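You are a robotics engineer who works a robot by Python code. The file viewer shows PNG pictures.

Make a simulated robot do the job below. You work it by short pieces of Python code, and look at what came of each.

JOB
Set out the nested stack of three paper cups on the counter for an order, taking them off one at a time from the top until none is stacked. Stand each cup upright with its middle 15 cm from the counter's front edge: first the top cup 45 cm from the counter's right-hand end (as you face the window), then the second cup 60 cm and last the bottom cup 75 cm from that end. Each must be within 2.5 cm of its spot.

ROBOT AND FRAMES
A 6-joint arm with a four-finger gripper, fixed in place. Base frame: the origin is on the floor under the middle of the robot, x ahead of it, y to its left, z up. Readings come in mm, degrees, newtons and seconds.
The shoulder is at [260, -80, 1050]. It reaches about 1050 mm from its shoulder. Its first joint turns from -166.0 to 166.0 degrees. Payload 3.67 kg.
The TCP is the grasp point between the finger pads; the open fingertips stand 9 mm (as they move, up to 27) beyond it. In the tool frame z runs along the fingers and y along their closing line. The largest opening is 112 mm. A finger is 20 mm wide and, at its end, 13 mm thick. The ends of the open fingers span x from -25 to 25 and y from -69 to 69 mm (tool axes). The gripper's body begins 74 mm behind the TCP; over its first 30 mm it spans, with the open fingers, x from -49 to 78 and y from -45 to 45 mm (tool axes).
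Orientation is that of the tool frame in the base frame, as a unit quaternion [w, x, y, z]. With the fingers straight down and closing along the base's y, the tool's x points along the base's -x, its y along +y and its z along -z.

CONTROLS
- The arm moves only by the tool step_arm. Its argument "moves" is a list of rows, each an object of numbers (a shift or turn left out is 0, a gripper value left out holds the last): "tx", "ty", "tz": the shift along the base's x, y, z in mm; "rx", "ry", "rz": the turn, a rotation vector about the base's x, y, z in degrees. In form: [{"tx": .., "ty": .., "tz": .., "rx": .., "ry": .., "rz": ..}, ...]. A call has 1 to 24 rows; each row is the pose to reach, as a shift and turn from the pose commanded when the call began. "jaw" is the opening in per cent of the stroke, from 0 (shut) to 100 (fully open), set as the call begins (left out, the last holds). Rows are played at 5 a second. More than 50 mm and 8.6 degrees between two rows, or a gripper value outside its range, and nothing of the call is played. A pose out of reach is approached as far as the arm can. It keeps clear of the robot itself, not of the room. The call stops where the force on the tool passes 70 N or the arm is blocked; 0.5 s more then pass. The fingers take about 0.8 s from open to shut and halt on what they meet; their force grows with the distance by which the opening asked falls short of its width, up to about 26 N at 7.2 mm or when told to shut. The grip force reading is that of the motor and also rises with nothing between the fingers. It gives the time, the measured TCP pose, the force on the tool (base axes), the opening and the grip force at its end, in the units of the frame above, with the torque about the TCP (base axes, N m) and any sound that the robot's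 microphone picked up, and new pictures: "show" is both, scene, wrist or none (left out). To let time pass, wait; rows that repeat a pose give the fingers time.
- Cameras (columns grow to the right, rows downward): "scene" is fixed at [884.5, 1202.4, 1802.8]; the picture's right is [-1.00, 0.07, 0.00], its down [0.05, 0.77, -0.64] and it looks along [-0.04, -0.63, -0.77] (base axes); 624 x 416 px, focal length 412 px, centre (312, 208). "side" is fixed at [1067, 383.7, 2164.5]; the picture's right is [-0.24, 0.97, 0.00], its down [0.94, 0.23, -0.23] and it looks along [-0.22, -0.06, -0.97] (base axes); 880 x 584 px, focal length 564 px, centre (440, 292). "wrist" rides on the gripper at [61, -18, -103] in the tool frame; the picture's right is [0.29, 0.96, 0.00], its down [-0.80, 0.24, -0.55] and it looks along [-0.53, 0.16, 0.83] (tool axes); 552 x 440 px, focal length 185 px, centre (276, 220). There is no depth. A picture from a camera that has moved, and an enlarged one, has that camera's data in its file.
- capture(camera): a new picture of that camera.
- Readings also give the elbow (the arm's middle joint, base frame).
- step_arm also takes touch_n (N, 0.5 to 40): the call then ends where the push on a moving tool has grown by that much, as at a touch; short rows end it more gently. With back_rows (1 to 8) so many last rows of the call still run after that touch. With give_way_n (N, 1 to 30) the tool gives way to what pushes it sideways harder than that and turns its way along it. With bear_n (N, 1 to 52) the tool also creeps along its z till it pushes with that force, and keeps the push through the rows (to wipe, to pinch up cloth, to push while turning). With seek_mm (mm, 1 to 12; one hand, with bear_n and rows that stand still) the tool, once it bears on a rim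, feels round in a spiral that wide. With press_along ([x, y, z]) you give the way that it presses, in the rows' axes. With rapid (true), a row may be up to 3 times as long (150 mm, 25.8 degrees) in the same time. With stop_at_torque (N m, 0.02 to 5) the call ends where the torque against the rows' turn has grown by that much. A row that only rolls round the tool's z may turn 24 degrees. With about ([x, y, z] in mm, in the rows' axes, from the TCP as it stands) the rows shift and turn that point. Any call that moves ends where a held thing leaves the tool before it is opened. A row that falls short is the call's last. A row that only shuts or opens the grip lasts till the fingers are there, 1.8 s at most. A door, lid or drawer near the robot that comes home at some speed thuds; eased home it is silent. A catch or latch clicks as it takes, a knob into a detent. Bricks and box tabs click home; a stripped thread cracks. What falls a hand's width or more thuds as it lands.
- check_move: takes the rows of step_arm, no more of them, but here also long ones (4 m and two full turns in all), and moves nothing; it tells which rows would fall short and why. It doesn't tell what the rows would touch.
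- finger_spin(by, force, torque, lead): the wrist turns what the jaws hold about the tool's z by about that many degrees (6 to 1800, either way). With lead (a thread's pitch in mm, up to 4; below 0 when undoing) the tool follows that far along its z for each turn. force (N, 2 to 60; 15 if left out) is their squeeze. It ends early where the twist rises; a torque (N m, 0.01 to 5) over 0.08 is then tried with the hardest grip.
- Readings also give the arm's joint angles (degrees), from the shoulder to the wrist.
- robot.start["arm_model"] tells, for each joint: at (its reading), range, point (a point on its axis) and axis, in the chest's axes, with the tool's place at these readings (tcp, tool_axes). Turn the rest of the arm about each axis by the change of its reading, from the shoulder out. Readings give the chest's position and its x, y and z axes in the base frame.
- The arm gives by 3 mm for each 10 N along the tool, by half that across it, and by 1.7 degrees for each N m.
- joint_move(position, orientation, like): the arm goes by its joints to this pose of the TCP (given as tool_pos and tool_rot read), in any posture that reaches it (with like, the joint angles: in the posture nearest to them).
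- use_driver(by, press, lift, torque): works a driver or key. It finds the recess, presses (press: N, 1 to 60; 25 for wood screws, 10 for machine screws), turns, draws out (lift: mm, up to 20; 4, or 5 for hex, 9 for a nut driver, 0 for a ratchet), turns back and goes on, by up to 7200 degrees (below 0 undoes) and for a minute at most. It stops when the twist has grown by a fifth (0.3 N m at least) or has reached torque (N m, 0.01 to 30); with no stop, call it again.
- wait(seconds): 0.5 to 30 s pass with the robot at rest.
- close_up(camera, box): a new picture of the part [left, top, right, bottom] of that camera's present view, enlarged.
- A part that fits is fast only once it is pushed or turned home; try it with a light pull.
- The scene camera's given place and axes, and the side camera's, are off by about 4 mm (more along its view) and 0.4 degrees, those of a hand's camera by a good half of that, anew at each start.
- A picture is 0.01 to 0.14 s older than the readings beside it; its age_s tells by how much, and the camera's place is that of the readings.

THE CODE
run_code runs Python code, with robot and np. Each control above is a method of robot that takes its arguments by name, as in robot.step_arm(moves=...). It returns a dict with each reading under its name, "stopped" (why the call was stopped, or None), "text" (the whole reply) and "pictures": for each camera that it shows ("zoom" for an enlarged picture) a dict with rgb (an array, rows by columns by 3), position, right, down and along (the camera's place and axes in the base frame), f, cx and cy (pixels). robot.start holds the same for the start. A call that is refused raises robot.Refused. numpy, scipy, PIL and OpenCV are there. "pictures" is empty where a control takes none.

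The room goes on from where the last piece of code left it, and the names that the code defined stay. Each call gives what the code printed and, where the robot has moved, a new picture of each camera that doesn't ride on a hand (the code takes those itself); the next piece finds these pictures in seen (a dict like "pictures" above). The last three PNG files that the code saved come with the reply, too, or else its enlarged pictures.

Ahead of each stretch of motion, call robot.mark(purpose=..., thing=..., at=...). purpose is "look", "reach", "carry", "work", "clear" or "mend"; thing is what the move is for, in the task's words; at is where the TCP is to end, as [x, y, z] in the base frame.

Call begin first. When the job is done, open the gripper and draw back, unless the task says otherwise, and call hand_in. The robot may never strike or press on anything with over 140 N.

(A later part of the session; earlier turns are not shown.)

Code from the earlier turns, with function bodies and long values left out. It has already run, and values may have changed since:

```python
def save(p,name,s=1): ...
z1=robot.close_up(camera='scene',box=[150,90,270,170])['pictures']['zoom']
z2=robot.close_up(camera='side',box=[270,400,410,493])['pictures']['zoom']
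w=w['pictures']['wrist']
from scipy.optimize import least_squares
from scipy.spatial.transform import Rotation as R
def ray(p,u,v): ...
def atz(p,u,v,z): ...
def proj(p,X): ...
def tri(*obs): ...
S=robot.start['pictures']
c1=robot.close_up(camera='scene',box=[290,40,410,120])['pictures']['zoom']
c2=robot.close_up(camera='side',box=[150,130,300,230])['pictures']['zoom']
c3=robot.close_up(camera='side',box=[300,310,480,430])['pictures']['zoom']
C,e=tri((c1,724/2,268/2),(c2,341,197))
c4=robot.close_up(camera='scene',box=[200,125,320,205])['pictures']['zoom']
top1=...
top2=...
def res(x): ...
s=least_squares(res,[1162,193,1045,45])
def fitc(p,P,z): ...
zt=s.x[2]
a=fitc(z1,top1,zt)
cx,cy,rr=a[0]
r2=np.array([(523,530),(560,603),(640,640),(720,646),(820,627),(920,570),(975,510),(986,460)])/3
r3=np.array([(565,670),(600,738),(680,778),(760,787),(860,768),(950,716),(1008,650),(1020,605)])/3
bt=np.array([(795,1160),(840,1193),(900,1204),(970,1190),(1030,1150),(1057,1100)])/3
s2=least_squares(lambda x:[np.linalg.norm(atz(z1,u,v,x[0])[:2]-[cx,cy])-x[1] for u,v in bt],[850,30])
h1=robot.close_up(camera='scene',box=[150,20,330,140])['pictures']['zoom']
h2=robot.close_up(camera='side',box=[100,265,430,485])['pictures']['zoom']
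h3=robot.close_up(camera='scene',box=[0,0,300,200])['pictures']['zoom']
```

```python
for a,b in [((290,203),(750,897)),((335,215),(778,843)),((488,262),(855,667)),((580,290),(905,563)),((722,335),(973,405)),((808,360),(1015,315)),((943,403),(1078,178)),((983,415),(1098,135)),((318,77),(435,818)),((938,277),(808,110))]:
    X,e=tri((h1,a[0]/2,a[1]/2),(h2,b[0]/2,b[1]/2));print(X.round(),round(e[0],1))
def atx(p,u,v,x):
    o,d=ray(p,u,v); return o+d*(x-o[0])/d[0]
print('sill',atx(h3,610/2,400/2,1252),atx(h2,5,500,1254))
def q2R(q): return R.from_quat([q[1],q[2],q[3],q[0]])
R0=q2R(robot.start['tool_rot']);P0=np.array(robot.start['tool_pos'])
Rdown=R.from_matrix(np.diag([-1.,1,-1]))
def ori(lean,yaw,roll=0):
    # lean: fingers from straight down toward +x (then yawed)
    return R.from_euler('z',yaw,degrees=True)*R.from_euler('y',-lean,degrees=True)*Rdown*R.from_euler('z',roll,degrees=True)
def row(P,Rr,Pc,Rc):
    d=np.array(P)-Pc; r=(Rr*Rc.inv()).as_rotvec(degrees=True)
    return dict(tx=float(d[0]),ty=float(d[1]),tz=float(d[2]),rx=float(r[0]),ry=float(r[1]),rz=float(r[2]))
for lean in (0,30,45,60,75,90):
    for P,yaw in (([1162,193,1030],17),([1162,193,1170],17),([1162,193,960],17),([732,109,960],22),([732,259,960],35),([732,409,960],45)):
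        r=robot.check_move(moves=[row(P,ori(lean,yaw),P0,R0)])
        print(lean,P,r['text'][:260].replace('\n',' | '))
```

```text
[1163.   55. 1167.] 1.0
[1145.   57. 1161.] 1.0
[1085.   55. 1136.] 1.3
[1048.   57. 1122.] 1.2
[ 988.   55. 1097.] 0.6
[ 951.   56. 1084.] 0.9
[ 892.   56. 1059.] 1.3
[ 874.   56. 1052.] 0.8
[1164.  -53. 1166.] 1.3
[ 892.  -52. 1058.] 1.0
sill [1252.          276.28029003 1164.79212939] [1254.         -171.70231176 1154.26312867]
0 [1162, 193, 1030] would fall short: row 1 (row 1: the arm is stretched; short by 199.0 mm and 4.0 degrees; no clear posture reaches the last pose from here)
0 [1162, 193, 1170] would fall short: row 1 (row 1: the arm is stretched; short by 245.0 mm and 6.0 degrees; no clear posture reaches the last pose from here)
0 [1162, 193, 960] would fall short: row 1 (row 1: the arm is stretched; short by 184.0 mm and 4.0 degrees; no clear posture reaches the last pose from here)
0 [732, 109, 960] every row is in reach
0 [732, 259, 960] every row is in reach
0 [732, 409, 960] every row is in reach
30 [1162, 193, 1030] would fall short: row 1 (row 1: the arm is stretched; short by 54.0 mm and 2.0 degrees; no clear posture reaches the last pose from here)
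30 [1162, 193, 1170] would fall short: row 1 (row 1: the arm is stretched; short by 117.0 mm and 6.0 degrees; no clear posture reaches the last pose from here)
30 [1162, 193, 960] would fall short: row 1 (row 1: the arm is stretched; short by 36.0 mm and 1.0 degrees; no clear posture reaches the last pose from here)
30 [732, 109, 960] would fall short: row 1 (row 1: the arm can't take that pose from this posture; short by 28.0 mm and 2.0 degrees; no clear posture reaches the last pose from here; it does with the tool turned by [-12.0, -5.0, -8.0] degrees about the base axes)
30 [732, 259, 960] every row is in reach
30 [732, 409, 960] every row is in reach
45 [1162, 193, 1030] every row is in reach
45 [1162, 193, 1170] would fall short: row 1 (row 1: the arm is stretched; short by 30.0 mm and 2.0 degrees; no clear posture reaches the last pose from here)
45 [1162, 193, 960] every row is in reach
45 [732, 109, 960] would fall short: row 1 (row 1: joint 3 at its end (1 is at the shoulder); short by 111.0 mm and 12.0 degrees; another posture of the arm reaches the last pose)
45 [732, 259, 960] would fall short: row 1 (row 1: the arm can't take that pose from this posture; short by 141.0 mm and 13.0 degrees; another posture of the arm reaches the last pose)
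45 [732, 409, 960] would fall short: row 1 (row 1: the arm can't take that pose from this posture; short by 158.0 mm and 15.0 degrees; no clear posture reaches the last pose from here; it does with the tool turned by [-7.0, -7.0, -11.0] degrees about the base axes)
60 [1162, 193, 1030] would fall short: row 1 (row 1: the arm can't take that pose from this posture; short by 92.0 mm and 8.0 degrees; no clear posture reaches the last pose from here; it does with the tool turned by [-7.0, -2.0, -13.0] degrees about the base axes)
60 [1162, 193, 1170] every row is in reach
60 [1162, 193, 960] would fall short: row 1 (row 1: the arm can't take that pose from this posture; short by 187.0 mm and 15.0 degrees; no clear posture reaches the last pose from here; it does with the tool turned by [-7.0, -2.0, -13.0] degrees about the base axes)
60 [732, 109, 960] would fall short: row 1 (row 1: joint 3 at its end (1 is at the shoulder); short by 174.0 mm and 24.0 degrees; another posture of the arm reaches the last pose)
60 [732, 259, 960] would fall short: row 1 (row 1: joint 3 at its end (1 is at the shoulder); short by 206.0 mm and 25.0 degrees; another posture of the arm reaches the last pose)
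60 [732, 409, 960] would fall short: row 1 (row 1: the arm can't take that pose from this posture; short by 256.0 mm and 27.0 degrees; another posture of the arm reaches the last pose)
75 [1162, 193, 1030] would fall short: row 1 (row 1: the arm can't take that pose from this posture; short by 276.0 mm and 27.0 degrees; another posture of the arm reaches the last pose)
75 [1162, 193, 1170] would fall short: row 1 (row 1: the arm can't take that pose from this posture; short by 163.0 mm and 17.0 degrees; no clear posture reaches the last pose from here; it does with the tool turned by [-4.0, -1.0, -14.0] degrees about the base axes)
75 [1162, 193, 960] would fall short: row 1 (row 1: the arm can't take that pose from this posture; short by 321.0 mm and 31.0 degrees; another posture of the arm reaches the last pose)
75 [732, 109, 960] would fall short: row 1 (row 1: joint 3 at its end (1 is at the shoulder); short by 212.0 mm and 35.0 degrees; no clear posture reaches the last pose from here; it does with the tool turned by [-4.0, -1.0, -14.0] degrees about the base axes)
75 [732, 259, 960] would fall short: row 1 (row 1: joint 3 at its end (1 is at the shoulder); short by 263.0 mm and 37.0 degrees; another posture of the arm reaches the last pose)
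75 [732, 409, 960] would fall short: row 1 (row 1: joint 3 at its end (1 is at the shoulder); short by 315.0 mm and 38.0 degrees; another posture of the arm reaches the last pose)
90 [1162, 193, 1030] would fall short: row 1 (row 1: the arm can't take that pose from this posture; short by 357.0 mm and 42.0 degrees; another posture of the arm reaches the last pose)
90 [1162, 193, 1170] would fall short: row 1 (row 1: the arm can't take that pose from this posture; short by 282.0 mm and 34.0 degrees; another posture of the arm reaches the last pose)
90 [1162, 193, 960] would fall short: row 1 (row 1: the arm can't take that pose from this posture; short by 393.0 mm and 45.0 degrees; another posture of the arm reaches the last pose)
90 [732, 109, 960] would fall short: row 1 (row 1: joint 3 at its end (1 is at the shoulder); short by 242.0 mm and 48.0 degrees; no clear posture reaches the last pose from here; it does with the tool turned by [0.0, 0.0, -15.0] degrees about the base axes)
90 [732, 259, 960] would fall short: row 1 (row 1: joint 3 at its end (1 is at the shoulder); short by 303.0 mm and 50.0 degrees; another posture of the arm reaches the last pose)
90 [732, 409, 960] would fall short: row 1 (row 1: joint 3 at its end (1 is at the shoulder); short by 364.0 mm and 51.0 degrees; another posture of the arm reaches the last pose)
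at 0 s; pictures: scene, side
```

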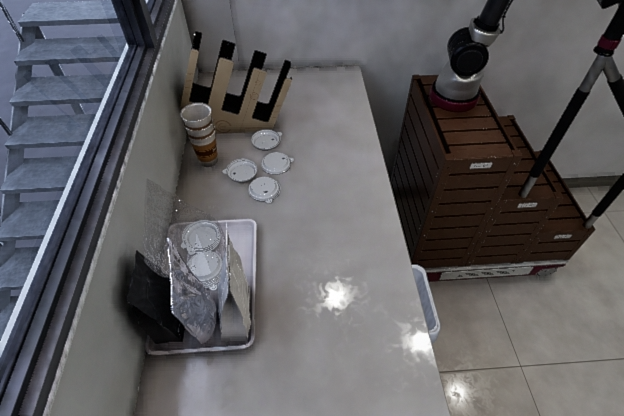

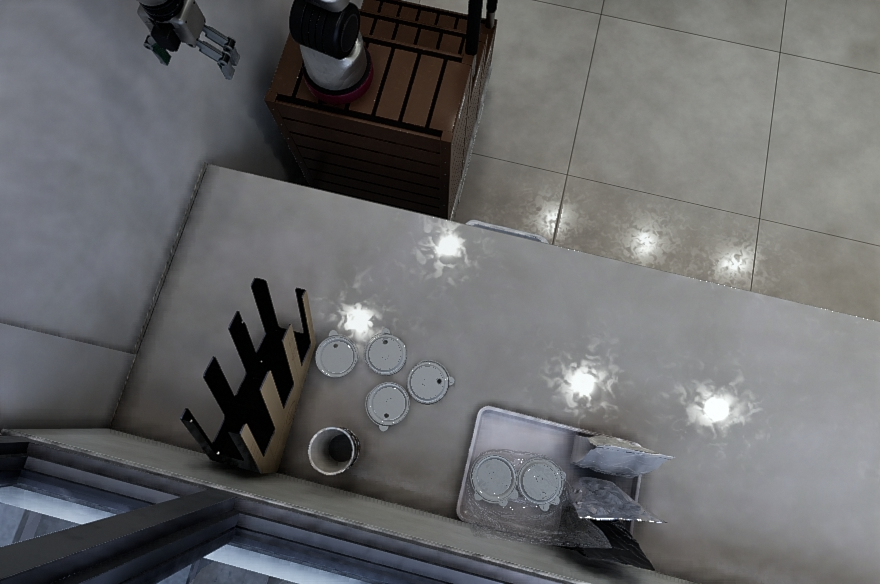

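```python
AM=robot.start['arm_model'];CP=np.array(robot.start['chest position']);CA=np.array(robot.start['chest axes']).T
pts=np.array(AM['point']);axs=np.array(AM['axis']);q0=np.array(AM['at']);rng=np.array(AM['range'])
idx=[0,1,3,4,5,6]
TA=np.array(AM['tool_axes']).T
def fk(q,full=False):
    M=np.eye(3);t=np.zeros(3);J=[]
    for k,i in enumerate(idx):
        J.append(CP+CA@(M@pts[i]+t))
        Ri=R.from_rotvec(axs[i]/np.linalg.norm(axs[i])*np.radians(q[k]-q0[i])).as_matrix()
        t=t+M@(pts[i]-Ri@pts[i]);M=M@Ri
    P=CP+CA@(M@np.array(AM['tcp'])+t);Rm=R.from_matrix(CA@M@TA)
    return (P,Rm,np.array(J)) if full else (P,Rm)
print(fk(q0[idx])[0],fk(q0[idx])[1].as_quat())
def ik(P,Rr,qs):
    def f(q):
        p,r=fk(q);return np.r_[p-P,4*(r*Rr.inv()).as_rotvec(degrees=True)]
    s=least_squares(f,np.clip(qs,rng[idx,0]+.01,rng[idx,1]-.01),bounds=(rng[idx,0],rng[idx,1]),max_nfev=60)
    return s.x,np.linalg.norm(s.fun)
np.set_printoptions(suppress=True,linewidth=160)
for lean in (45,50,55,60):
  for yaw in (10,0,-10,-20,-30):
    out=[]
    for P in ([1162,193,1160],[1162,193,1045],[1162,193,975]):
        best=[]
        for s4 in (60,-60):
            q,e=ik(np.array(P),ori(lean,yaw),[-20,50,50,s4,30,0])
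            if e<1 and q[4]>0: best=q.round().astype(int)
        out.append(str(best))
    print(lean,yaw,*out)
```

```text
[ 532.14504 -199.9021  1252.37571] [-1.49974839e-04  9.99999984e-01  9.00380337e-08  1.00037301e-04]
45 10 [] [-23  62  37 -15  38  22] [-23  64  45 -20  29  27]
45 0 [] [-25  64  34 -26  42  38] [-25  65  44 -33  33  46]
45 -10 [] [] [-26  69  36 -38  42  58]
45 -20 [] [] []
45 -30 [] [] []
50 10 [-24  62  22 -14  48  18] [-23  58  49 -24  26  30] [-23  61  56 -35  17  42]
50 0 [] [-25  59  48 -38  31  51] [-24  62  55 -51  24  65]
50 -10 [] [-26  64  40 -44  41  61] [-26  65  49 -53  34  73]
50 -20 [] [] [-28  73  33 -50  48  74]
50 -30 [] [] []
55 10 [-24  54  41 -21  32  26] [-22  55  60 -44  15  50] [-18  58  67 -91   7  96]
55 0 [-25  56  39 -35  38  44] [-24  57  59 -59  23  71] [-22  60  64 -80  18  92]
55 -10 [-27  66  19 -39  53  49] [-26  60  51 -59  34  76] [-25  63  57 -71  30  90]
55 -20 [] [-28  67  36 -55  48  76] [-28  69  44 -63  43  87]
55 -30 [] [] []
60 10 [-23  51  53 -34  21  39] [ -17   53   69 -105    7  109] [ -15   58   67 -140    6  143]
60 0 [-25  52  51 -51  28  60] [-22  55  66 -86  19  97] [ -20   59   68 -107   18  118]
60 -10 [-27  57  43 -54  40  67] [-25  58  59 -76  31  93] [-24  62  62 -89  29 107]
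60 -20 [] [-28  64  46 -68  44  89] [-27  67  51 -76  41 100]
60 -30 [] [] []
at 0 s; pictures: none, as the robot has not moved
```

```python
for lean in (52,55):
  for yaw in (0,-15,-30,-45,-60,-75):
    out=[]
    for P in ([732,109,975],[732,259,975],[732,409,975]):
        q,e=ik(np.array(P),ori(lean,yaw),[-45,25,130,-90,50,90])
        out.append(str(q.round().astype(int))+('' if e<1 else ' X%d'%e))
    print(lean,yaw,*out)
```

```text
52 0 [ -24   14  147 -147   35  167] [ -46   23  134 -114   39  153] [-60  34 113 -90  43 137]
52 -15 [ -35   17  145 -116   42  159] [-53  26 128 -90  47 147] [-63  39 103 -72  54 133]
52 -30 [-42  20 139 -91  49 153] [-57  31 119 -71  56 143] [-65  45  91 -59  67 131]
52 -45 [-46  25 130 -71  56 150] [-58  36 108 -57  67 142] [-65  51  77 -49  80 132]
52 -60 [-47  30 121 -56  65 149] [-57  41  97 -46  77 143] [-64  59  61 -41  94 134]
52 -75 [-46  34 111 -45  74 149] [-56  46  86 -37  88 146] [-62  68  41 -35 110 137]
55 0 [ -24   15  147 -148   39  169] X5 [ -46   23  135 -118   42  157] [-60  35 114 -94  45 141]
55 -15 [ -35   18  146 -118   46  162] [-53  27 129 -93  50 150] [-64  40 104 -75  56 136]
55 -30 [-43  21 140 -93  52 156] [-57  32 119 -74  59 146] [-65  45  92 -61  68 133]
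55 -45 [-47  26 131 -73  59 152] [-58  37 109 -59  69 144] [-65  52  77 -51  82 133]
55 -60 [-48  31 121 -58  67 150] [-58  42  97 -48  79 144] [-64  60  61 -43  96 134]
55 -75 [-47  35 110 -46  76 151] [-56  48  85 -38  90 146] [-62  70  38 -37 113 136]
at 0 s; pictures: none, as the robot has not moved
```

```python
g1=robot.close_up(camera='side',box=[115,0,265,100])['pictures']['zoom']
g2=robot.close_up(camera='wrist',box=[70,110,270,290])['pictures']['zoom']
g3=robot.close_up(camera='wrist',box=[300,170,480,320])['pictures']['zoom']
save(g1,'g1.png',2);save(g2,'g2.png',2);save(g3,'g3.png',2)
```

```text
at 0 s; pictures: g1.png, g2.png, g3.png
```

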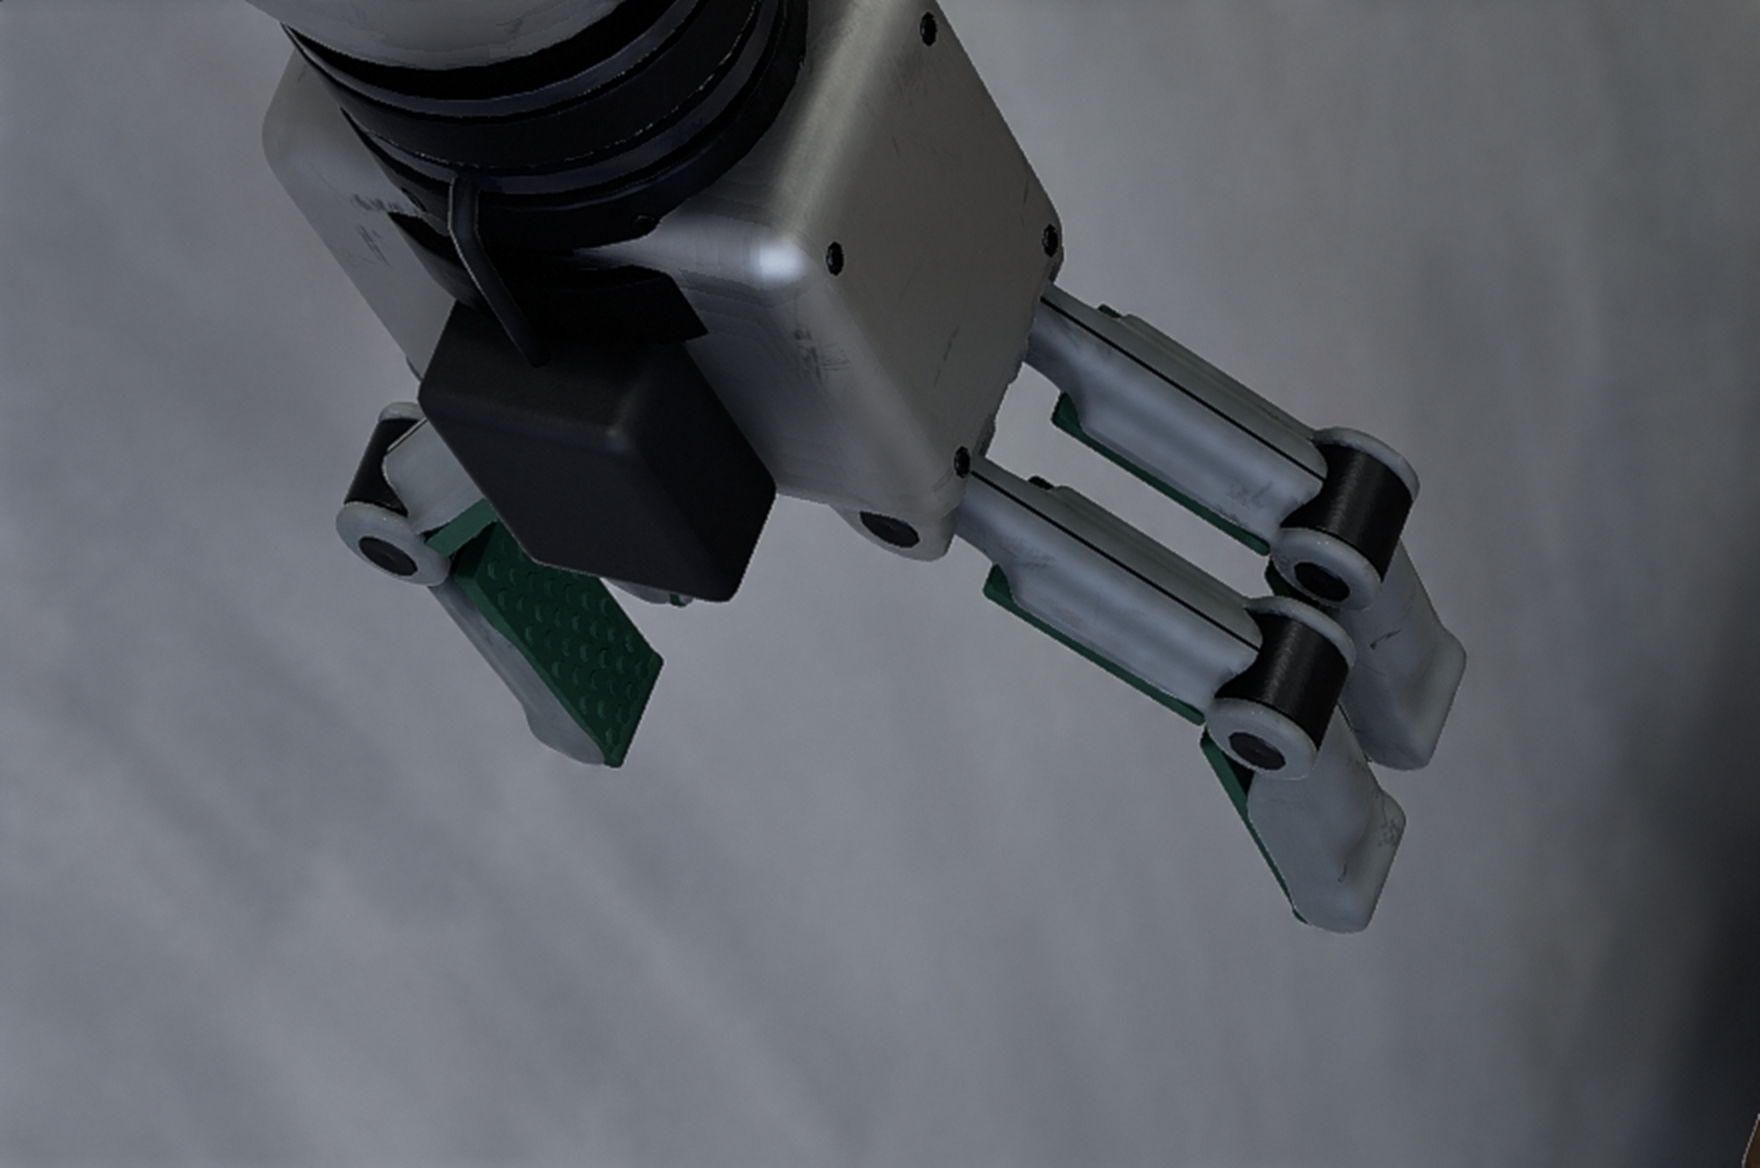

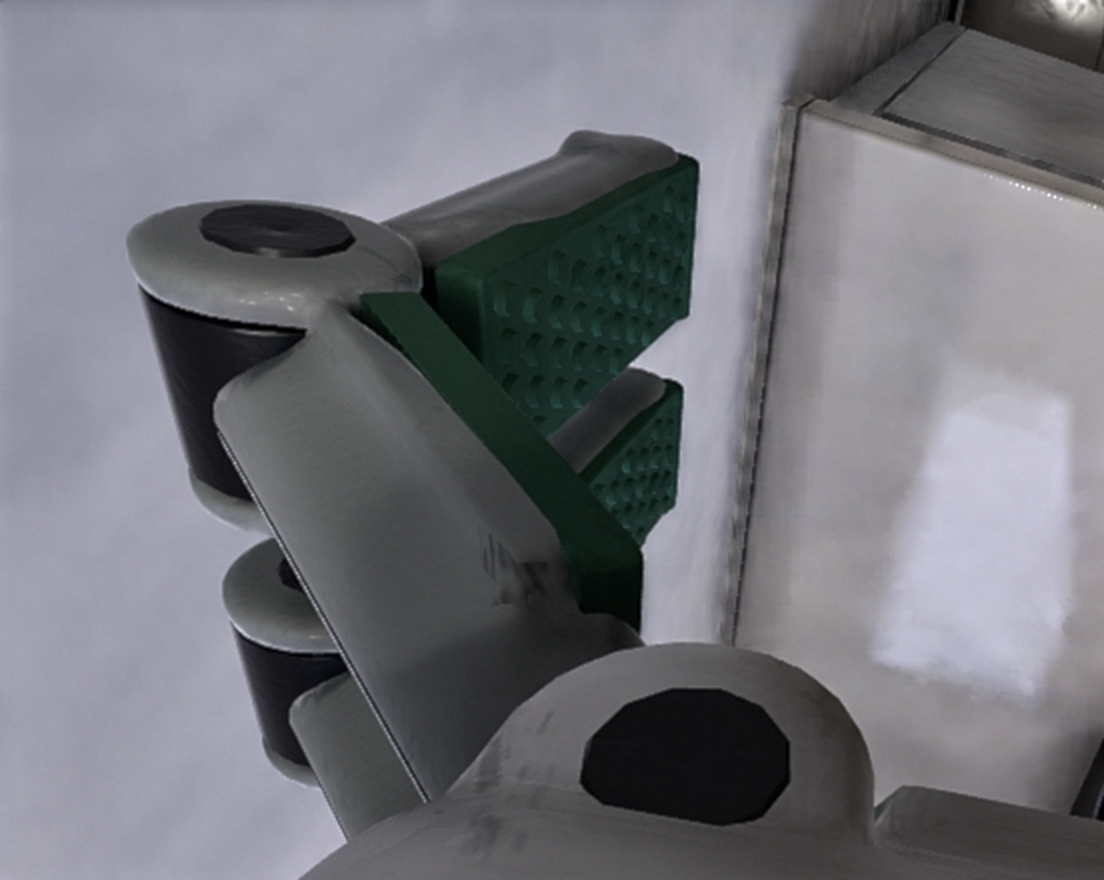

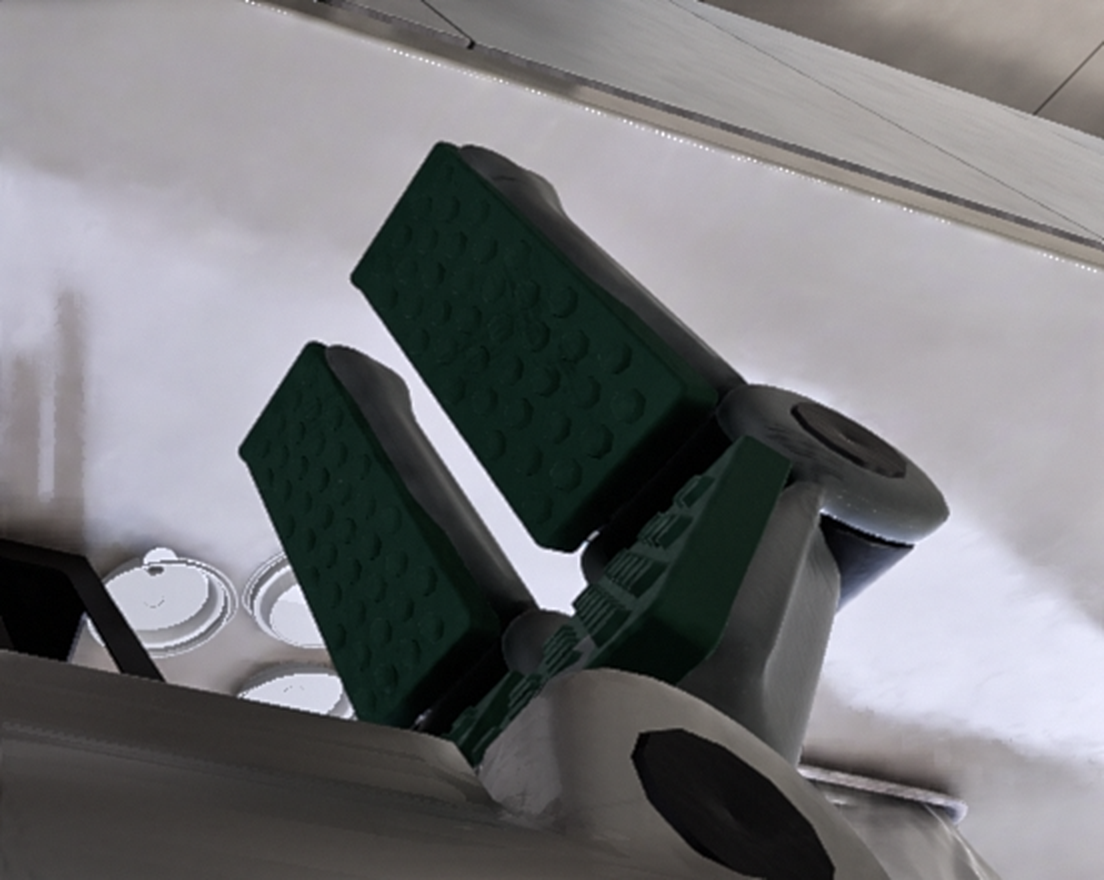

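```python
def toolpt(p,u,v,y,P,Rr):
    o,d=ray(p,u,v);o=Rr.inv().apply(o-P);d=Rr.inv().apply(d)
    return o+d*(y-o[1])/d[1]
for u,v in [(440,143),(352,278),(685,400),(540,545),(312,343),(240,452),(470,630)]: print(toolpt(g3,u/2,v/2,56,P0,R0).round(1))
for u,v in [(698,160),(690,316),(482,282),(683,385),(676,503)]: print(toolpt(g2,u/2,v/2,-56,P0,R0).round(1))
# side camera check against the known pad corners
for X,uv in (([-25,-56,9],(622,767)),([-5,-56,9],(663,660)),([-25,56,9],(1297,918))):
    Xb=P0+R0.apply(X);print(proj(g1,Xb)*2,uv,(atz(g1,uv[0]/2,uv[1]/2,Xb[2])-Xb).round(1))
# counter corner from the wrist camera
for z in (847,850): print(atz(g2,803/2,112/2,z),atz(g2,1100/2,208/2,z),atz(g2,736/2,630/2,z), atz(g3,245/2,1/2,z),atz(g3,1100/2,268/2,z))
print(tri((c4,758/2,150/2),(c3,176,174),(g3,155/2,570/2)))
```

```text
[26.5 56.   6.4]
[ 7.7 56.   6.5]
[ 26.2  56.  -38.2]
[  8.7  56.  -37.3]
[-2.2 56.   6.2]
[-21.4  56.    6.4]
[ -2.2  56.  -37.9]
[ 23.8 -56.   15.8]
[  2.5 -56.   16.9]
[ 24.5 -56.  -33.4]
[ -7.7 -56.   16. ]
[-28.7 -56.   16.5]
[[659.50958216 763.49701258]] (622, 767) [ 2.1 -5.5 -0. ]
[[702.96038559 656.05453494]] (663, 660) [ 2.3 -5.9  0. ]
[[1329.62700365  914.23822207]] (1297, 918) [ 1.9 -4.7  0. ]
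[ 584.54231041 -329.20519994  847.        ] [ 585.78898994 -168.2220239   847.        ] [ 943.74702952 -330.32863867  847.        ] [586.1818065   -4.51337542 847.        ] [585.33552645 519.68724702 847.        ]
[ 583.88503585 -328.55522827  850.        ] [ 585.12435599 -168.52236614  850.        ] [ 940.96930207 -329.67203514  850.        ] [585.51485369  -5.78012055 850.        ] [584.67356939 515.32604722 850.        ]
(array([948.93205521, 109.30438194, 858.26488609]), [np.float64(2.175115364861284), np.float64(4.8265127386209254), np.float64(3.298934961871938)])
at 0 s; pictures: none, as the robot has not moved
```

```python
def corr(p,c,Rr=None):
    # c: 3 shifts, 3 turns (deg); for the wrist camera in tool axes (Rr: tool orientation)
    dp=np.array(c[:3]);rv=np.array(c[3:6])
    if Rr is not None: dp=Rr.apply(dp);rv=Rr.apply(rv)
    Q=R.from_rotvec(rv,degrees=True);n=dict(p)
    n['position']=np.array(p['position'])+dp
    for k in ('right','down','along'): n[k]=Q.apply(np.array(p[k]))
    return n
padobs=[('w',g3,R0,P0,25,56,0,(440/2,141/2)),('w',g3,R0,P0,5,56,0,(350/2,279/2)),('w',g3,R0,P0,25,56,1,(685/2,400/2)),('w',g3,R0,P0,-5,56,0,(312/2,341/2)),('w',g3,R0,P0,-25,56,0,(238/2,453/2)),('w',g3,R0,P0,-5,56,1,(470/2,630/2)),
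('w',g2,R0,P0,25,-56,0,(699/2,158/2)),('w',g2,R0,P0,5,-56,0,(690/2,317/2)),('w',g2,R0,P0,25,-56,1,(482/2,282/2)),('w',g2,R0,P0,-5,-56,0,(684/2,383/2)),('w',g2,R0,P0,-25,-56,0,(676/2,504/2)),
('d',g1,R0,P0,-25,-56,0,(622/2,767/2)),('d',g1,R0,P0,-5,-56,0,(663/2,660/2)),('d',g1,R0,P0,-25,56,0,(1297/2,918/2))]
ptobs=[[('s',c1,None,(362,134)),('d',c2,None,(341,197)),('w',g2,R0,(803/2,110/2))],
[('s',c4,None,(758/2,150/2)),('d',c3,None,(176,174)),('w',g3,R0,(155/2,570/2))],
[('s',c4,None,(357/2,505/2)),('d',c3,None,(423,514))],
[('s',c4,None,(867/2,346/2)),('d',c3,None,(416,155))],
[('s',c4,None,(686/2,692/2)),('d',c3,None,(679,346))],
[('s',h1,None,(145,101.5)),('d',h2,None,(375,448.5))],
[('s',h1,None,(983/2,415/2)),('d',h2,None,(549,67.5))]]
def cam(k,p,Rr,x):
    return corr(p,x[0:6]) if k=='s' else corr(p,x[6:12]) if k=='d' else corr(p,x[12:18],Rr)
def perp(p,uv,X):
    o,d=ray(p,*uv);v=X-o;return v-d*(v@d),v@d
def bares(x):
    r=list(x[:18]/np.array([3,3,3,.3,.3,.3]*2+[2,2,2,.18,.18,.18]))
    r.append((x[18]-9)/0.7)
    for k,p,Rr,P,a,b,c,uv in padobs:
        e,dist=perp(cam(k,p,Rr,x),uv,P+Rr.apply([a,b,x[18+c]]));r+=list(e/(0.4 if k=='w' else 0.8))
    for ob in ptobs:
        cs=[(cam(k,p,Rr,x),*uv) for k,p,Rr,uv in ob];X,_=tri(*cs)
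        for c in cs: r+=list(perp(c[0],c[1:],X)[0]/0.7)
    return r
ba=least_squares(bares,np.r_[np.zeros(18),9,-36]);XC=ba.x;print(XC.round(2),np.abs(ba.fun).max())
for ob in ptobs: print(tri(*[(cam(k,p,Rr,XC),*uv) for k,p,Rr,uv in ob])[0].round(1))
def res(x):
    r=[]
    for p,P in ((cam('s',z1,None,XC),top1),(cam('d',z2,None,XC),top2)):
        for u,v in P: r.append(np.linalg.norm(atz(p,u,v,x[2])[:2]-x[:2])-x[3])
    return r
s=least_squares(res,[1162,193,1045,45]);print(s.x)
```

```text
[  1.28   0.78   1.15  -0.08  -0.16  -0.19  -1.06  -0.58  -1.73   0.18   0.08  -0.13  -0.81  -1.85  -0.7    0.1   -0.06  -0.03   9.05 -37.05] 1.0534167606882505
[ 583.3 -330.4  856.8]
[948.3 109.7 859.9]
[1072.7  265.2  859.8]
[913.8 220.2 873.3]
[970.5 362.2 873.6]
[1159.8   61.  1174.2]
[ 873.1   62.6 1059.8]
[1159.5216969   197.98790349 1053.25620593   44.02396592]
at 0 s; pictures: none, as the robot has not moved
```

```python
from math import comb
LEAN=55.
def bez(C,t):
    C=np.array(C,float);n=len(C)-1
    return sum(comb(n,i)*(t**i*(1-t)**(n-i))[:,None]*C[i] for i in range(n+1))
def resample(W,n,ease=(.25,.3)):
    # W: dense [x,y,z,lean,yaw]
    d=np.diff(W,axis=0);ds=np.sqrt((d[:,:3]**2).sum(1)+ (4*d[:,3])**2+(4*d[:,4])**2);s=np.r_[0,np.cumsum(ds)]
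    t=np.linspace(0,1,1001);v=np.minimum(1,np.minimum(t/max(ease[0],1e-6)+.08,(1-t)/max(ease[1],1e-6)+.05));u=np.r_[0,np.cumsum((v[1:]+v[:-1])/2)];u/=u[-1]
    ss=np.interp(np.arange(1,n+1)/n,t,u)*s[-1]
    return np.array([np.interp(ss,s,W[:,k]) for k in range(5)]).T
T=np.linspace(0,1,200)
cmd=dict(P=P0.copy(),R=R0,W=np.r_[P0,0,0]);last=robot.start
def rows_of(W): return [row(w[:3],ori(w[3],w[4]),cmd['P'],cmd['R']) for w in W]
def sim(W,q=None,prev=None):
    q=np.array(last['joint angles'])[idx] if q is None else q
    prev=cmd['W'] if prev is None else prev
    for w in W:
        qn,e=ik(w[:3],ori(w[3],w[4]),q)
        print(w.round().astype(int),'q',qn.round().astype(int),'dq %.0f e %.1f step %.0f %.1f'%(np.abs(qn-q).max(),e,np.linalg.norm(w[:3]-prev[:3]),np.degrees((ori(w[3],w[4])*ori(prev[3],prev[4]).inv()).magnitude())),fk(qn,True)[2][4].round());q=qn;prev=w
    return q
def go(W,**k):
    global last
    r=robot.step_arm(moves=rows_of(W),**k);last=r
    w=np.array(W[-1],float)
    if r['stopped']: w[:3]=r['tool_pos']
    cmd.update(P=w[:3].copy(),R=ori(w[3],w[4]),W=w)
    print(r['text']);return r
pre=np.array([1160-75,198,1053+45,LEAN,0])
Wa=resample(bez([cmd['W'],[640,60,1252,15,-10],[820,205,1210,LEAN-5,-10],pre],T),22)
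sim(Wa);print(robot.check_move(moves=rows_of(Wa))['text'])
```

```text
[ 535 -193 1252    0    0] q [  9 -18 110   0  87  -9] dq 2 e 0.0 step 8 0.5 [ 534. -193. 1488.]
[ 542 -179 1252    1   -1] q [  6 -18 111   0  86  -5] dq 4 e 0.0 step 16 1.1 [ 536. -178. 1488.]
[ 552 -156 1252    3   -2] q [  1 -18 111   0  85   0] dq 5 e 0.0 step 24 1.7 [ 540. -156. 1488.]
[ 566 -127 1251    5   -3] q [ -5 -19 111  -1  82   7] dq 7 e 0.0 step 33 2.4 [ 546. -126. 1486.]
[ 586  -92 1249    8   -4] q [-12 -18 112  -2  79  16] dq 9 e 0.0 step 41 3.2 [ 553.  -89. 1483.]
[ 609  -53 1246   12   -5] q [-19 -17 112  -5  74  25] dq 9 e 0.0 step 45 3.8 [ 562.  -49. 1478.]
[ 634  -17 1242   15   -6] q [-25 -14 112  -8  69  33] dq 8 e 0.0 step 45 4.0 [ 572.  -11. 1470.]
[ 662   17 1237   19   -7] q [-30 -12 112 -13  64  40] dq 7 e 0.0 step 44 4.2 [ 584.   26. 1460.]
[ 692   49 1231   24   -7] q [-33  -8 111 -18  59  47] dq 7 e 0.0 step 44 4.3 [ 598.   61. 1448.]
[ 724   79 1224   28   -7] q [-35  -4 111 -23  54  53] dq 6 e 0.0 step 44 4.3 [ 614.   93. 1432.]
[ 758  105 1215   32   -7] q [-37   0 110 -29  50  59] dq 6 e 0.0 step 44 4.3 [ 633.  122. 1415.]
[ 794  129 1204   36   -7] q [-37   5 109 -36  45  65] dq 7 e 0.0 step 44 4.2 [ 655.  146. 1395.]
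[ 832  149 1193   40   -7] q [-36   9 107 -43  41  71] dq 7 e 0.0 step 45 4.0 [ 680.  167. 1373.]
[ 872  165 1180   44   -6] q [-35  14 105 -51  37  77] dq 8 e 0.0 step 45 3.7 [ 709.  183. 1350.]
[ 913  178 1165   47   -5] q [-34  19 102 -58  33  82] dq 8 e 0.0 step 45 3.3 [ 740.  195. 1326.]
[ 955  188 1150   50   -4] q [-32  25  98 -65  30  87] dq 7 e 0.0 step 46 2.9 [ 774.  202. 1302.]
[ 993  194 1136   52   -3] q [-30  29  94 -70  27  90] dq 5 e 0.0 step 41 2.3 [ 807.  204. 1281.]
[1024  197 1123   53   -2] q [-28  34  90 -73  25  91] dq 4 e 0.0 step 34 1.7 [ 835.  204. 1264.]
[1049  198 1113   54   -1] q [-27  37  86 -74  24  90] dq 4 e 0.0 step 27 1.2 [ 858.  202. 1252.]
[1068  198 1105   55   -1] q [-26  39  83 -74  22  89] dq 3 e 0.0 step 20 0.8 [ 875.  200. 1242.]
[1080  198 1100   55    0] q [-26  41  80 -74  22  88] dq 2 e 0.0 step 13 0.5 [ 886.  199. 1236.]
[1085  198 1098   55    0] q [-25  42  79 -73  22  87] dq 1 e 0.0 step 6 0.2 [ 891.  198. 1234.]
every row is in reach
at 0 s; pictures: scene, side
```

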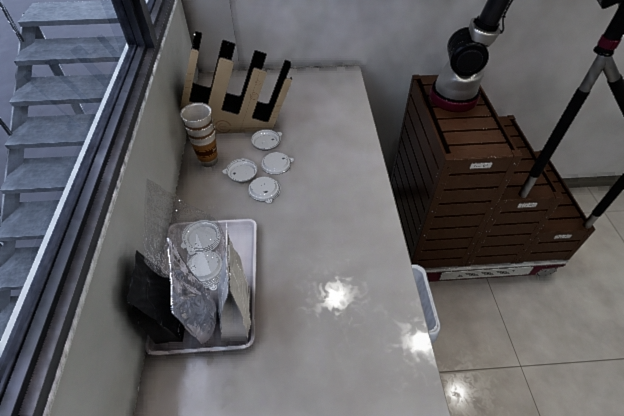

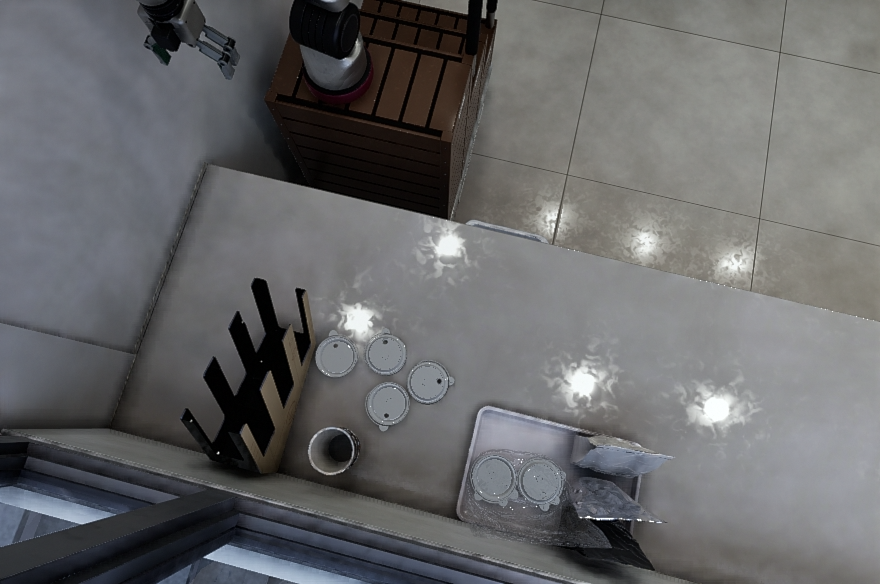

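```python
robot.mark(purpose='reach',thing='top cup',at=[1156,198,1055])
r=go(Wa,jaw=100,show='wrist')
wA=r['pictures']['wrist'];PA=np.array(r['tool_pos']);RA=q2R(r['tool_rot'])
rz=robot.close_up(camera='wrist',box=[170,70,390,245]);wAz=rz['pictures']['zoom'];print(rz['text'])
sA=robot.close_up(camera='scene',box=[165,55,315,155])['pictures']['zoom']
dA=robot.close_up(camera='side',box=[230,335,456,485])['pictures']['zoom']
save(wAz,'a.png',2);save(sA,'b.png',2);save(dA,'c.png',2)
```

```text
t: 5.6
tool_pos: [1085.9, 198.4, 1097.8]
tool_rot: [0.461, 0.001, 0.888, -0.001]
wrist_force: [-0.5, 0.3, -0.5]
torque: [0.02, -0.04, -0.01]
width: 111.8
grasp_force: 0.1
joint angles: [-25.6, 41.7, 0.0, 79.5, -73.1, 21.9, 87.3]
elbow: [541.1, 53.1, 1341.2]
joints allow a turn about the tool's z of: [80.0, -260.0]
chest position: [261.8, 1.5, 1049.2]
chest axes: [[1.0, 0.0, -0.0018], [0.0, 1.0, -0.0004], [0.0018, 0.0004, 1.0]]
2.51 times; it has an f, cx and cy of its own
at 6 s; pictures: scene, side, a.png, b.png, c.png
```

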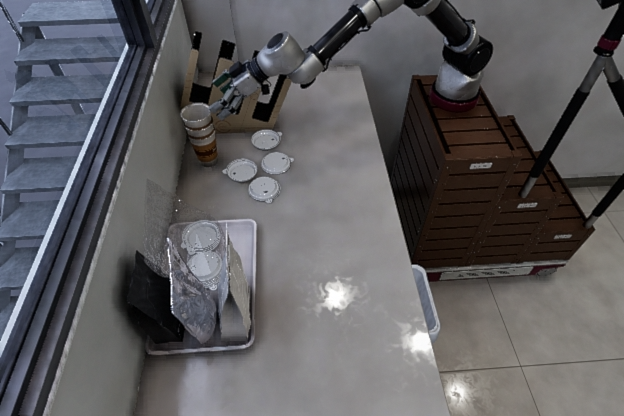

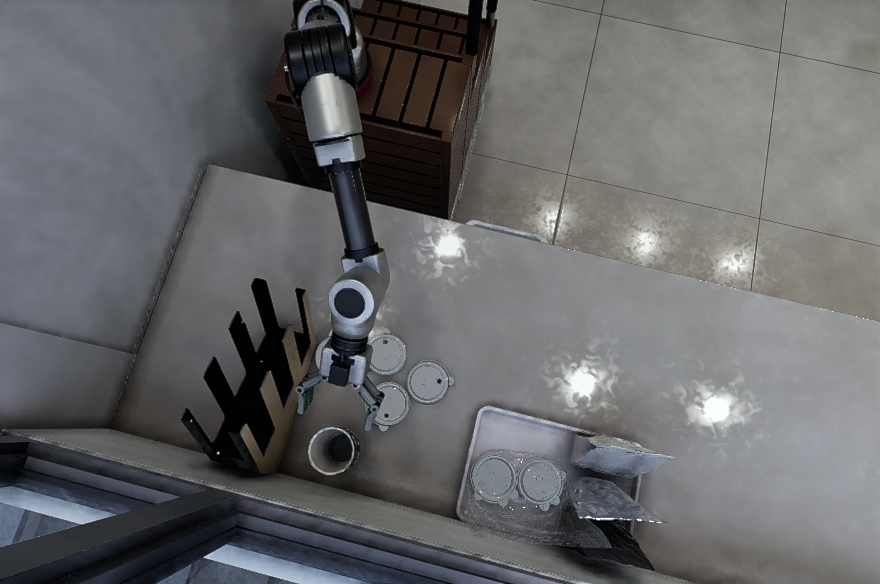

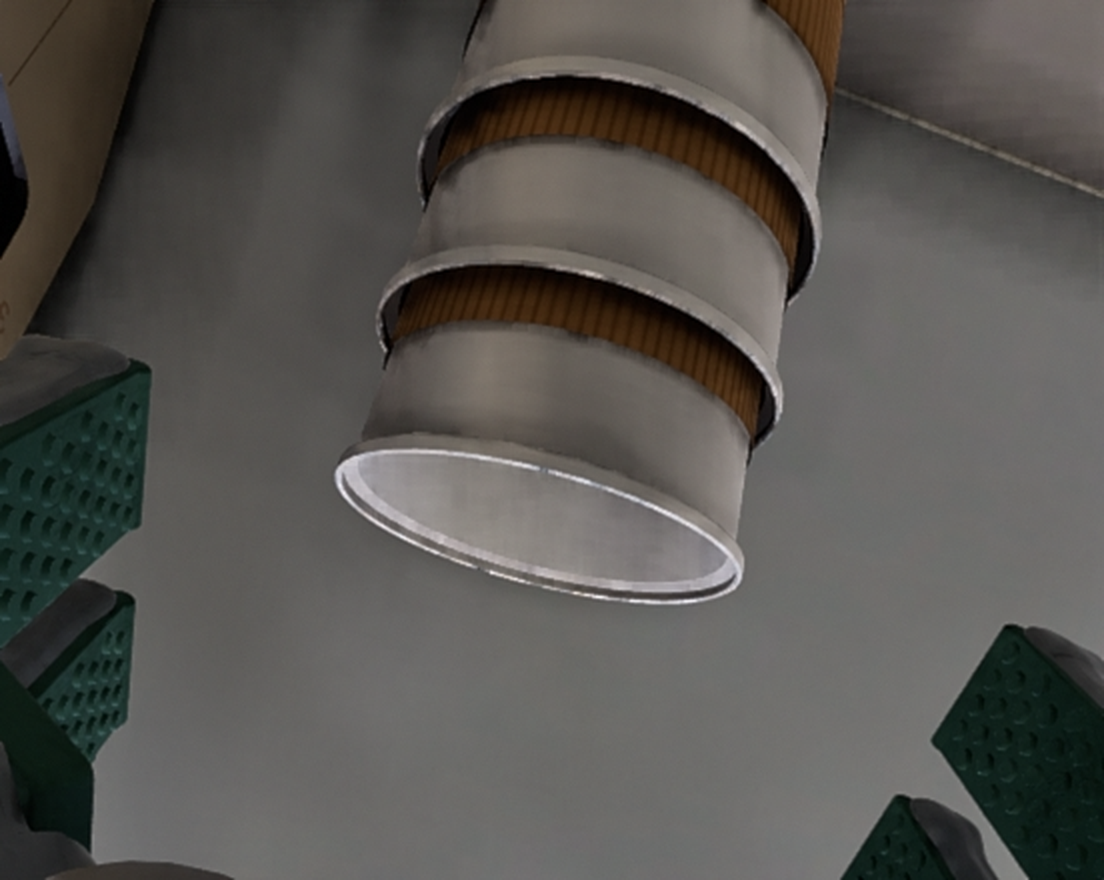

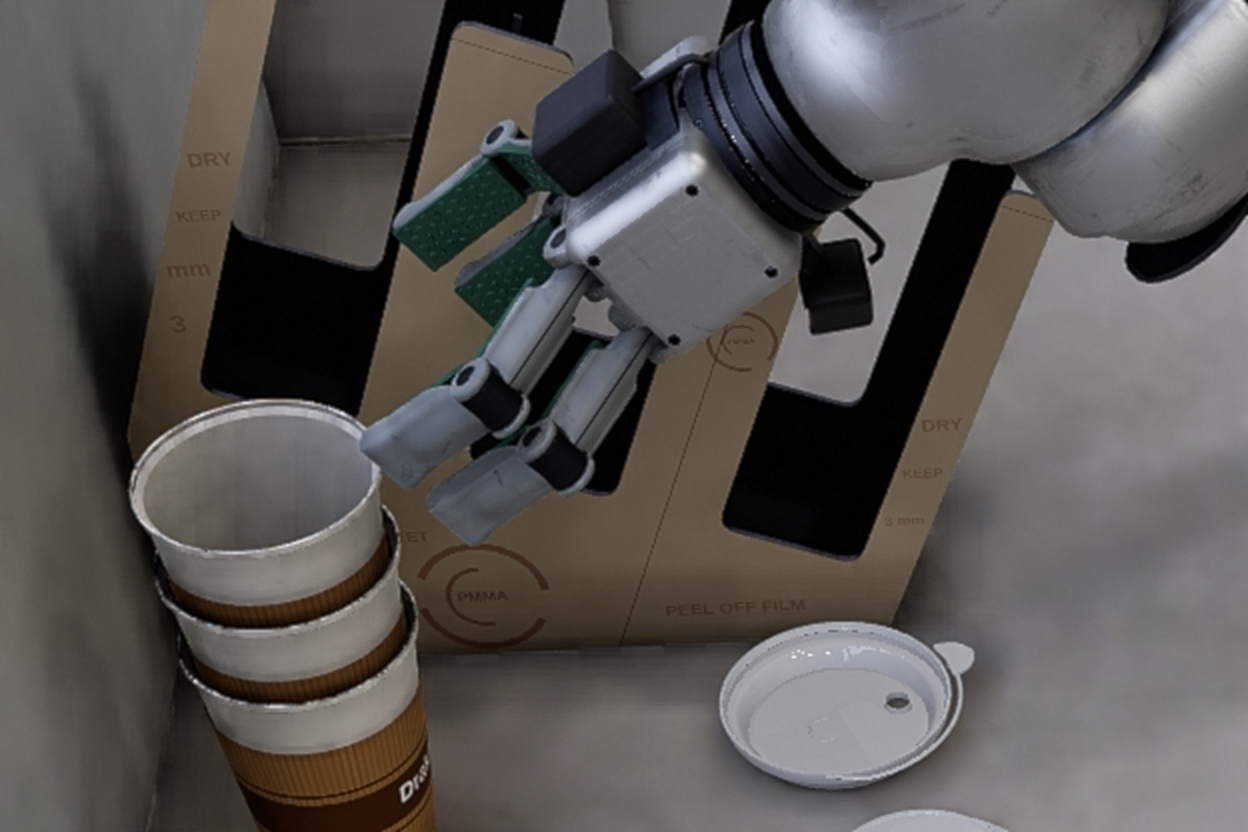

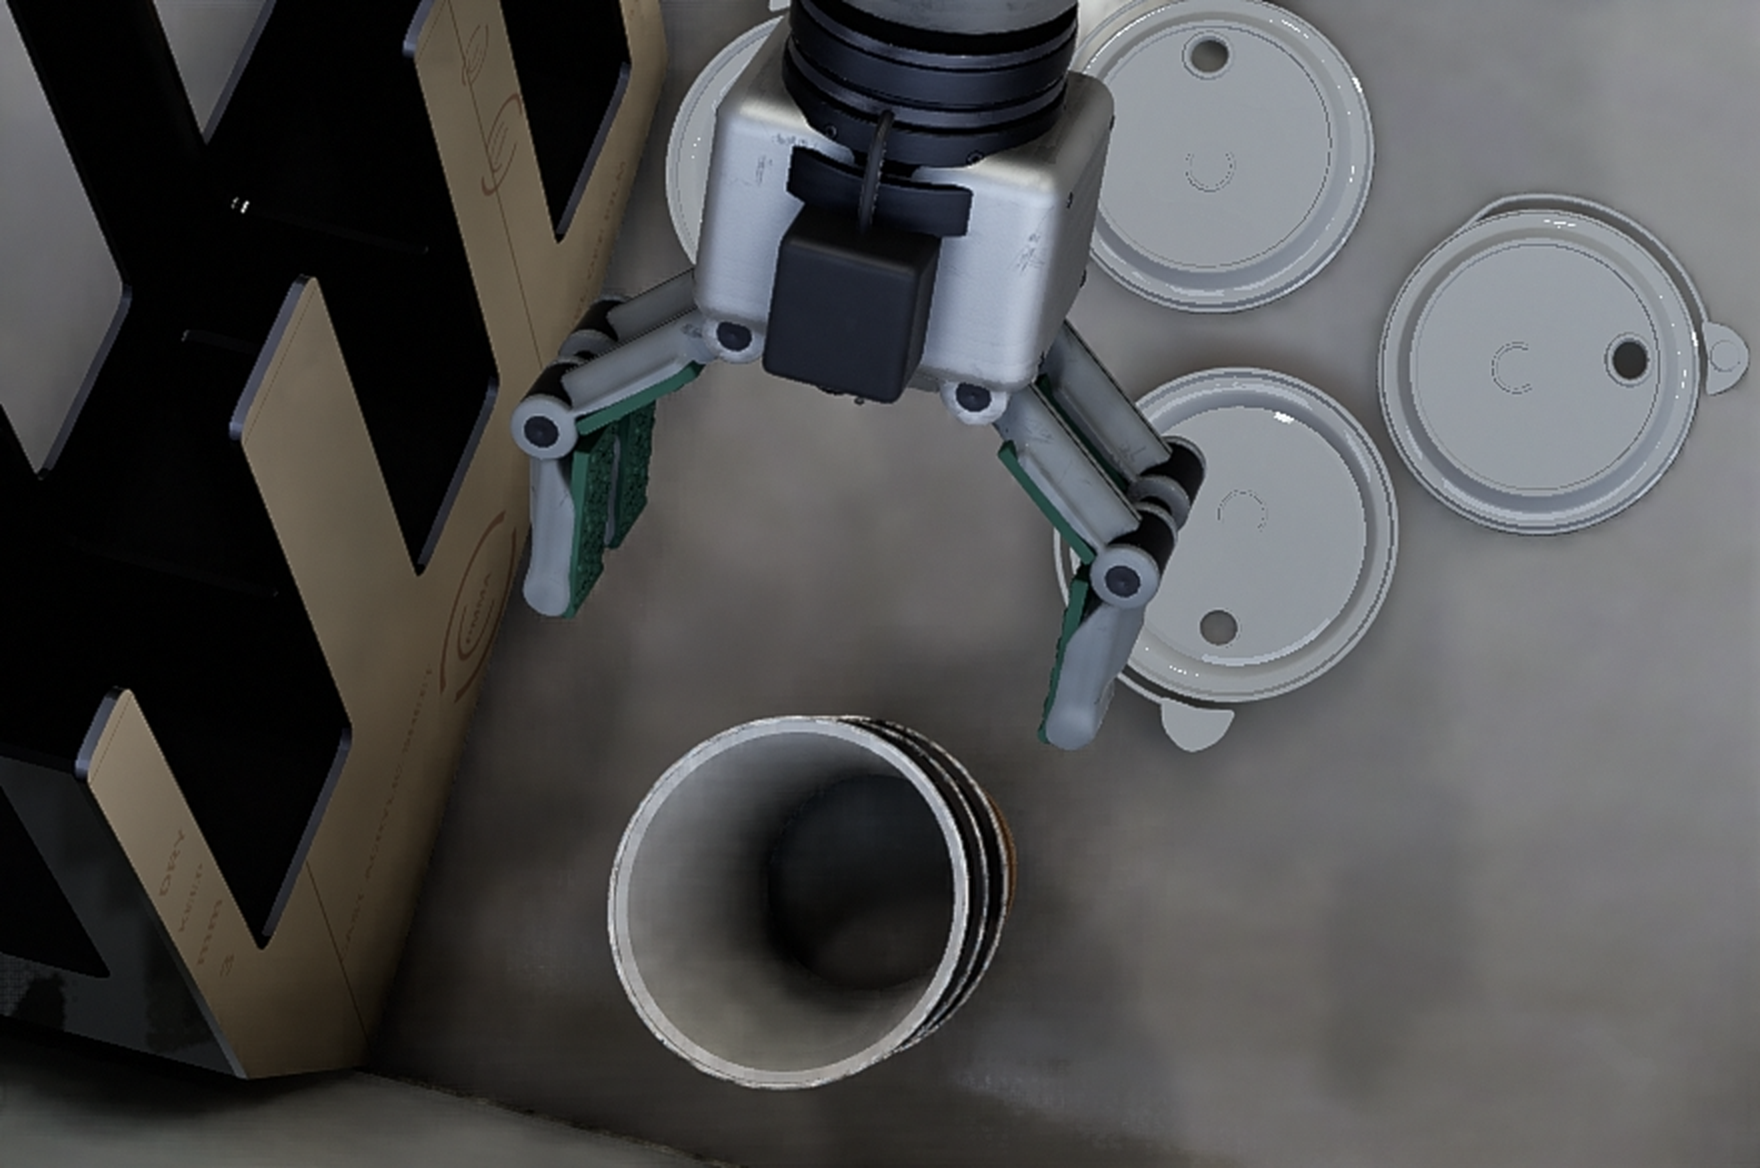

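```python
padobs+=[('s',sA,RA,PA,-25,-56,0,(393/2,232/2)),('s',sA,RA,PA,-5,-56,0,(435/2,273/2)),('s',sA,RA,PA,5,-56,0,(454/2,291/2)),
('d',dA,RA,PA,-25,-56,0,(575/2,617/2)),('d',dA,RA,PA,-25,56,0,(1040/2,741/2))]
rimw=np.array([(334,477),(360,514),(430,553),(520,582),(600,599),(680,604),(728,594),(744,573),(722,538),(650,502),(545,467),(450,449),(380,447),(345,458)])/2
def circ(c,r,n=720):
    a=np.linspace(0,2*np.pi,n);return np.c_[c[0]+r*np.cos(a),c[1]+r*np.sin(a),np.full(n,c[2])]
def cdist(p,UV,c,r):
    Q=proj(p,circ(c,r,240)); sc=np.linalg.norm(np.array(c)-p['position'])/p['f']
    out=[]
    A=Q[:-1];B=Q[1:]-Q[:-1];m=Q.mean(0)
    for uv in UV:
        t=np.clip(((uv-A)*B).sum(1)/(B*B).sum(1),0,1);D=uv-(A+t[:,None]*B);k=np.argmin((D*D).sum(1))
        out.append(np.sign(B[k,0]*D[k,1]-B[k,1]*D[k,0])*np.linalg.norm(D[k])*sc)
    return np.array(out)
def bares2(x):
    r=list(bares(x));c=x[20:23];rr=x[23]
    r+=list(cdist(cam('w',wAz,RA,x),rimw,c,rr)/.5)+list(cdist(cam('s',z1,None,x),top1,c,rr)/.8)+list(cdist(cam('d',z2,None,x),top2,c,rr)/.6)
    return r
ba=least_squares(bares2,np.r_[XC[:20],1160,198,1053,44]);XC=ba.x;print(XC.round(2),np.abs(ba.fun).max())
for ob in ptobs: print(tri(*[(cam(k,p,Rr,XC),*uv) for k,p,Rr,uv in ob])[0].round(1))
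print('wrist only',least_squares(lambda c:cdist(cam('w',wAz,RA,XC),rimw,c,XC[23]),XC[20:23]).x)
dc=cam('d',dA,None,XC)
for uv in [(733,336),(975,399),(541,430),(1123,580)]:
    o,d=ray(dc,uv[0]/2,uv[1]/2);o=RA.inv().apply(o-PA);d=RA.inv().apply(d);print((o+d*(-27-o[0])/d[0]).round(1))
sc=cam('s',z1,None,XC)
for P in (r2,r3): print(least_squares(lambda z:cdist(sc,P,[*XC[20:22],z[0]],XC[23]),[1000]).x)
print(least_squares(lambda z:cdist(sc,bt,[*XC[20:22],z[0]],z[1]),[855,29]).x)
```

```text
[   2.      1.52    3.51   -0.02   -0.25   -0.21   -1.64    0.48    1.37    0.2    -0.01   -0.1    -0.8    -1.86   -0.84    0.11   -0.1    -0.02    8.78
  -37.22 1160.96  199.28 1054.53   43.99] 1.7684713149025055
[ 584.  -330.8  855.4]
[949.7 110.2 859.6]
[1074.4  266.6  860.9]
[915.3 221.4 874. ]
[972.  363.7 874.8]
[1161.1   61.7 1175.3]
[ 874.2   63.3 1060.3]
wrist only [1159.50457356  199.32536656 1054.96636251]
[-27.  -27.7 -79.3]
[-27.   29.  -78.9]
[-27.  -68.9 -41.9]
[-27.   69.6 -41.7]
[1020.48690293]
[986.01395143]
[857.91219673  28.58634559]
at 6 s; pictures: none, as the robot has not moved
```

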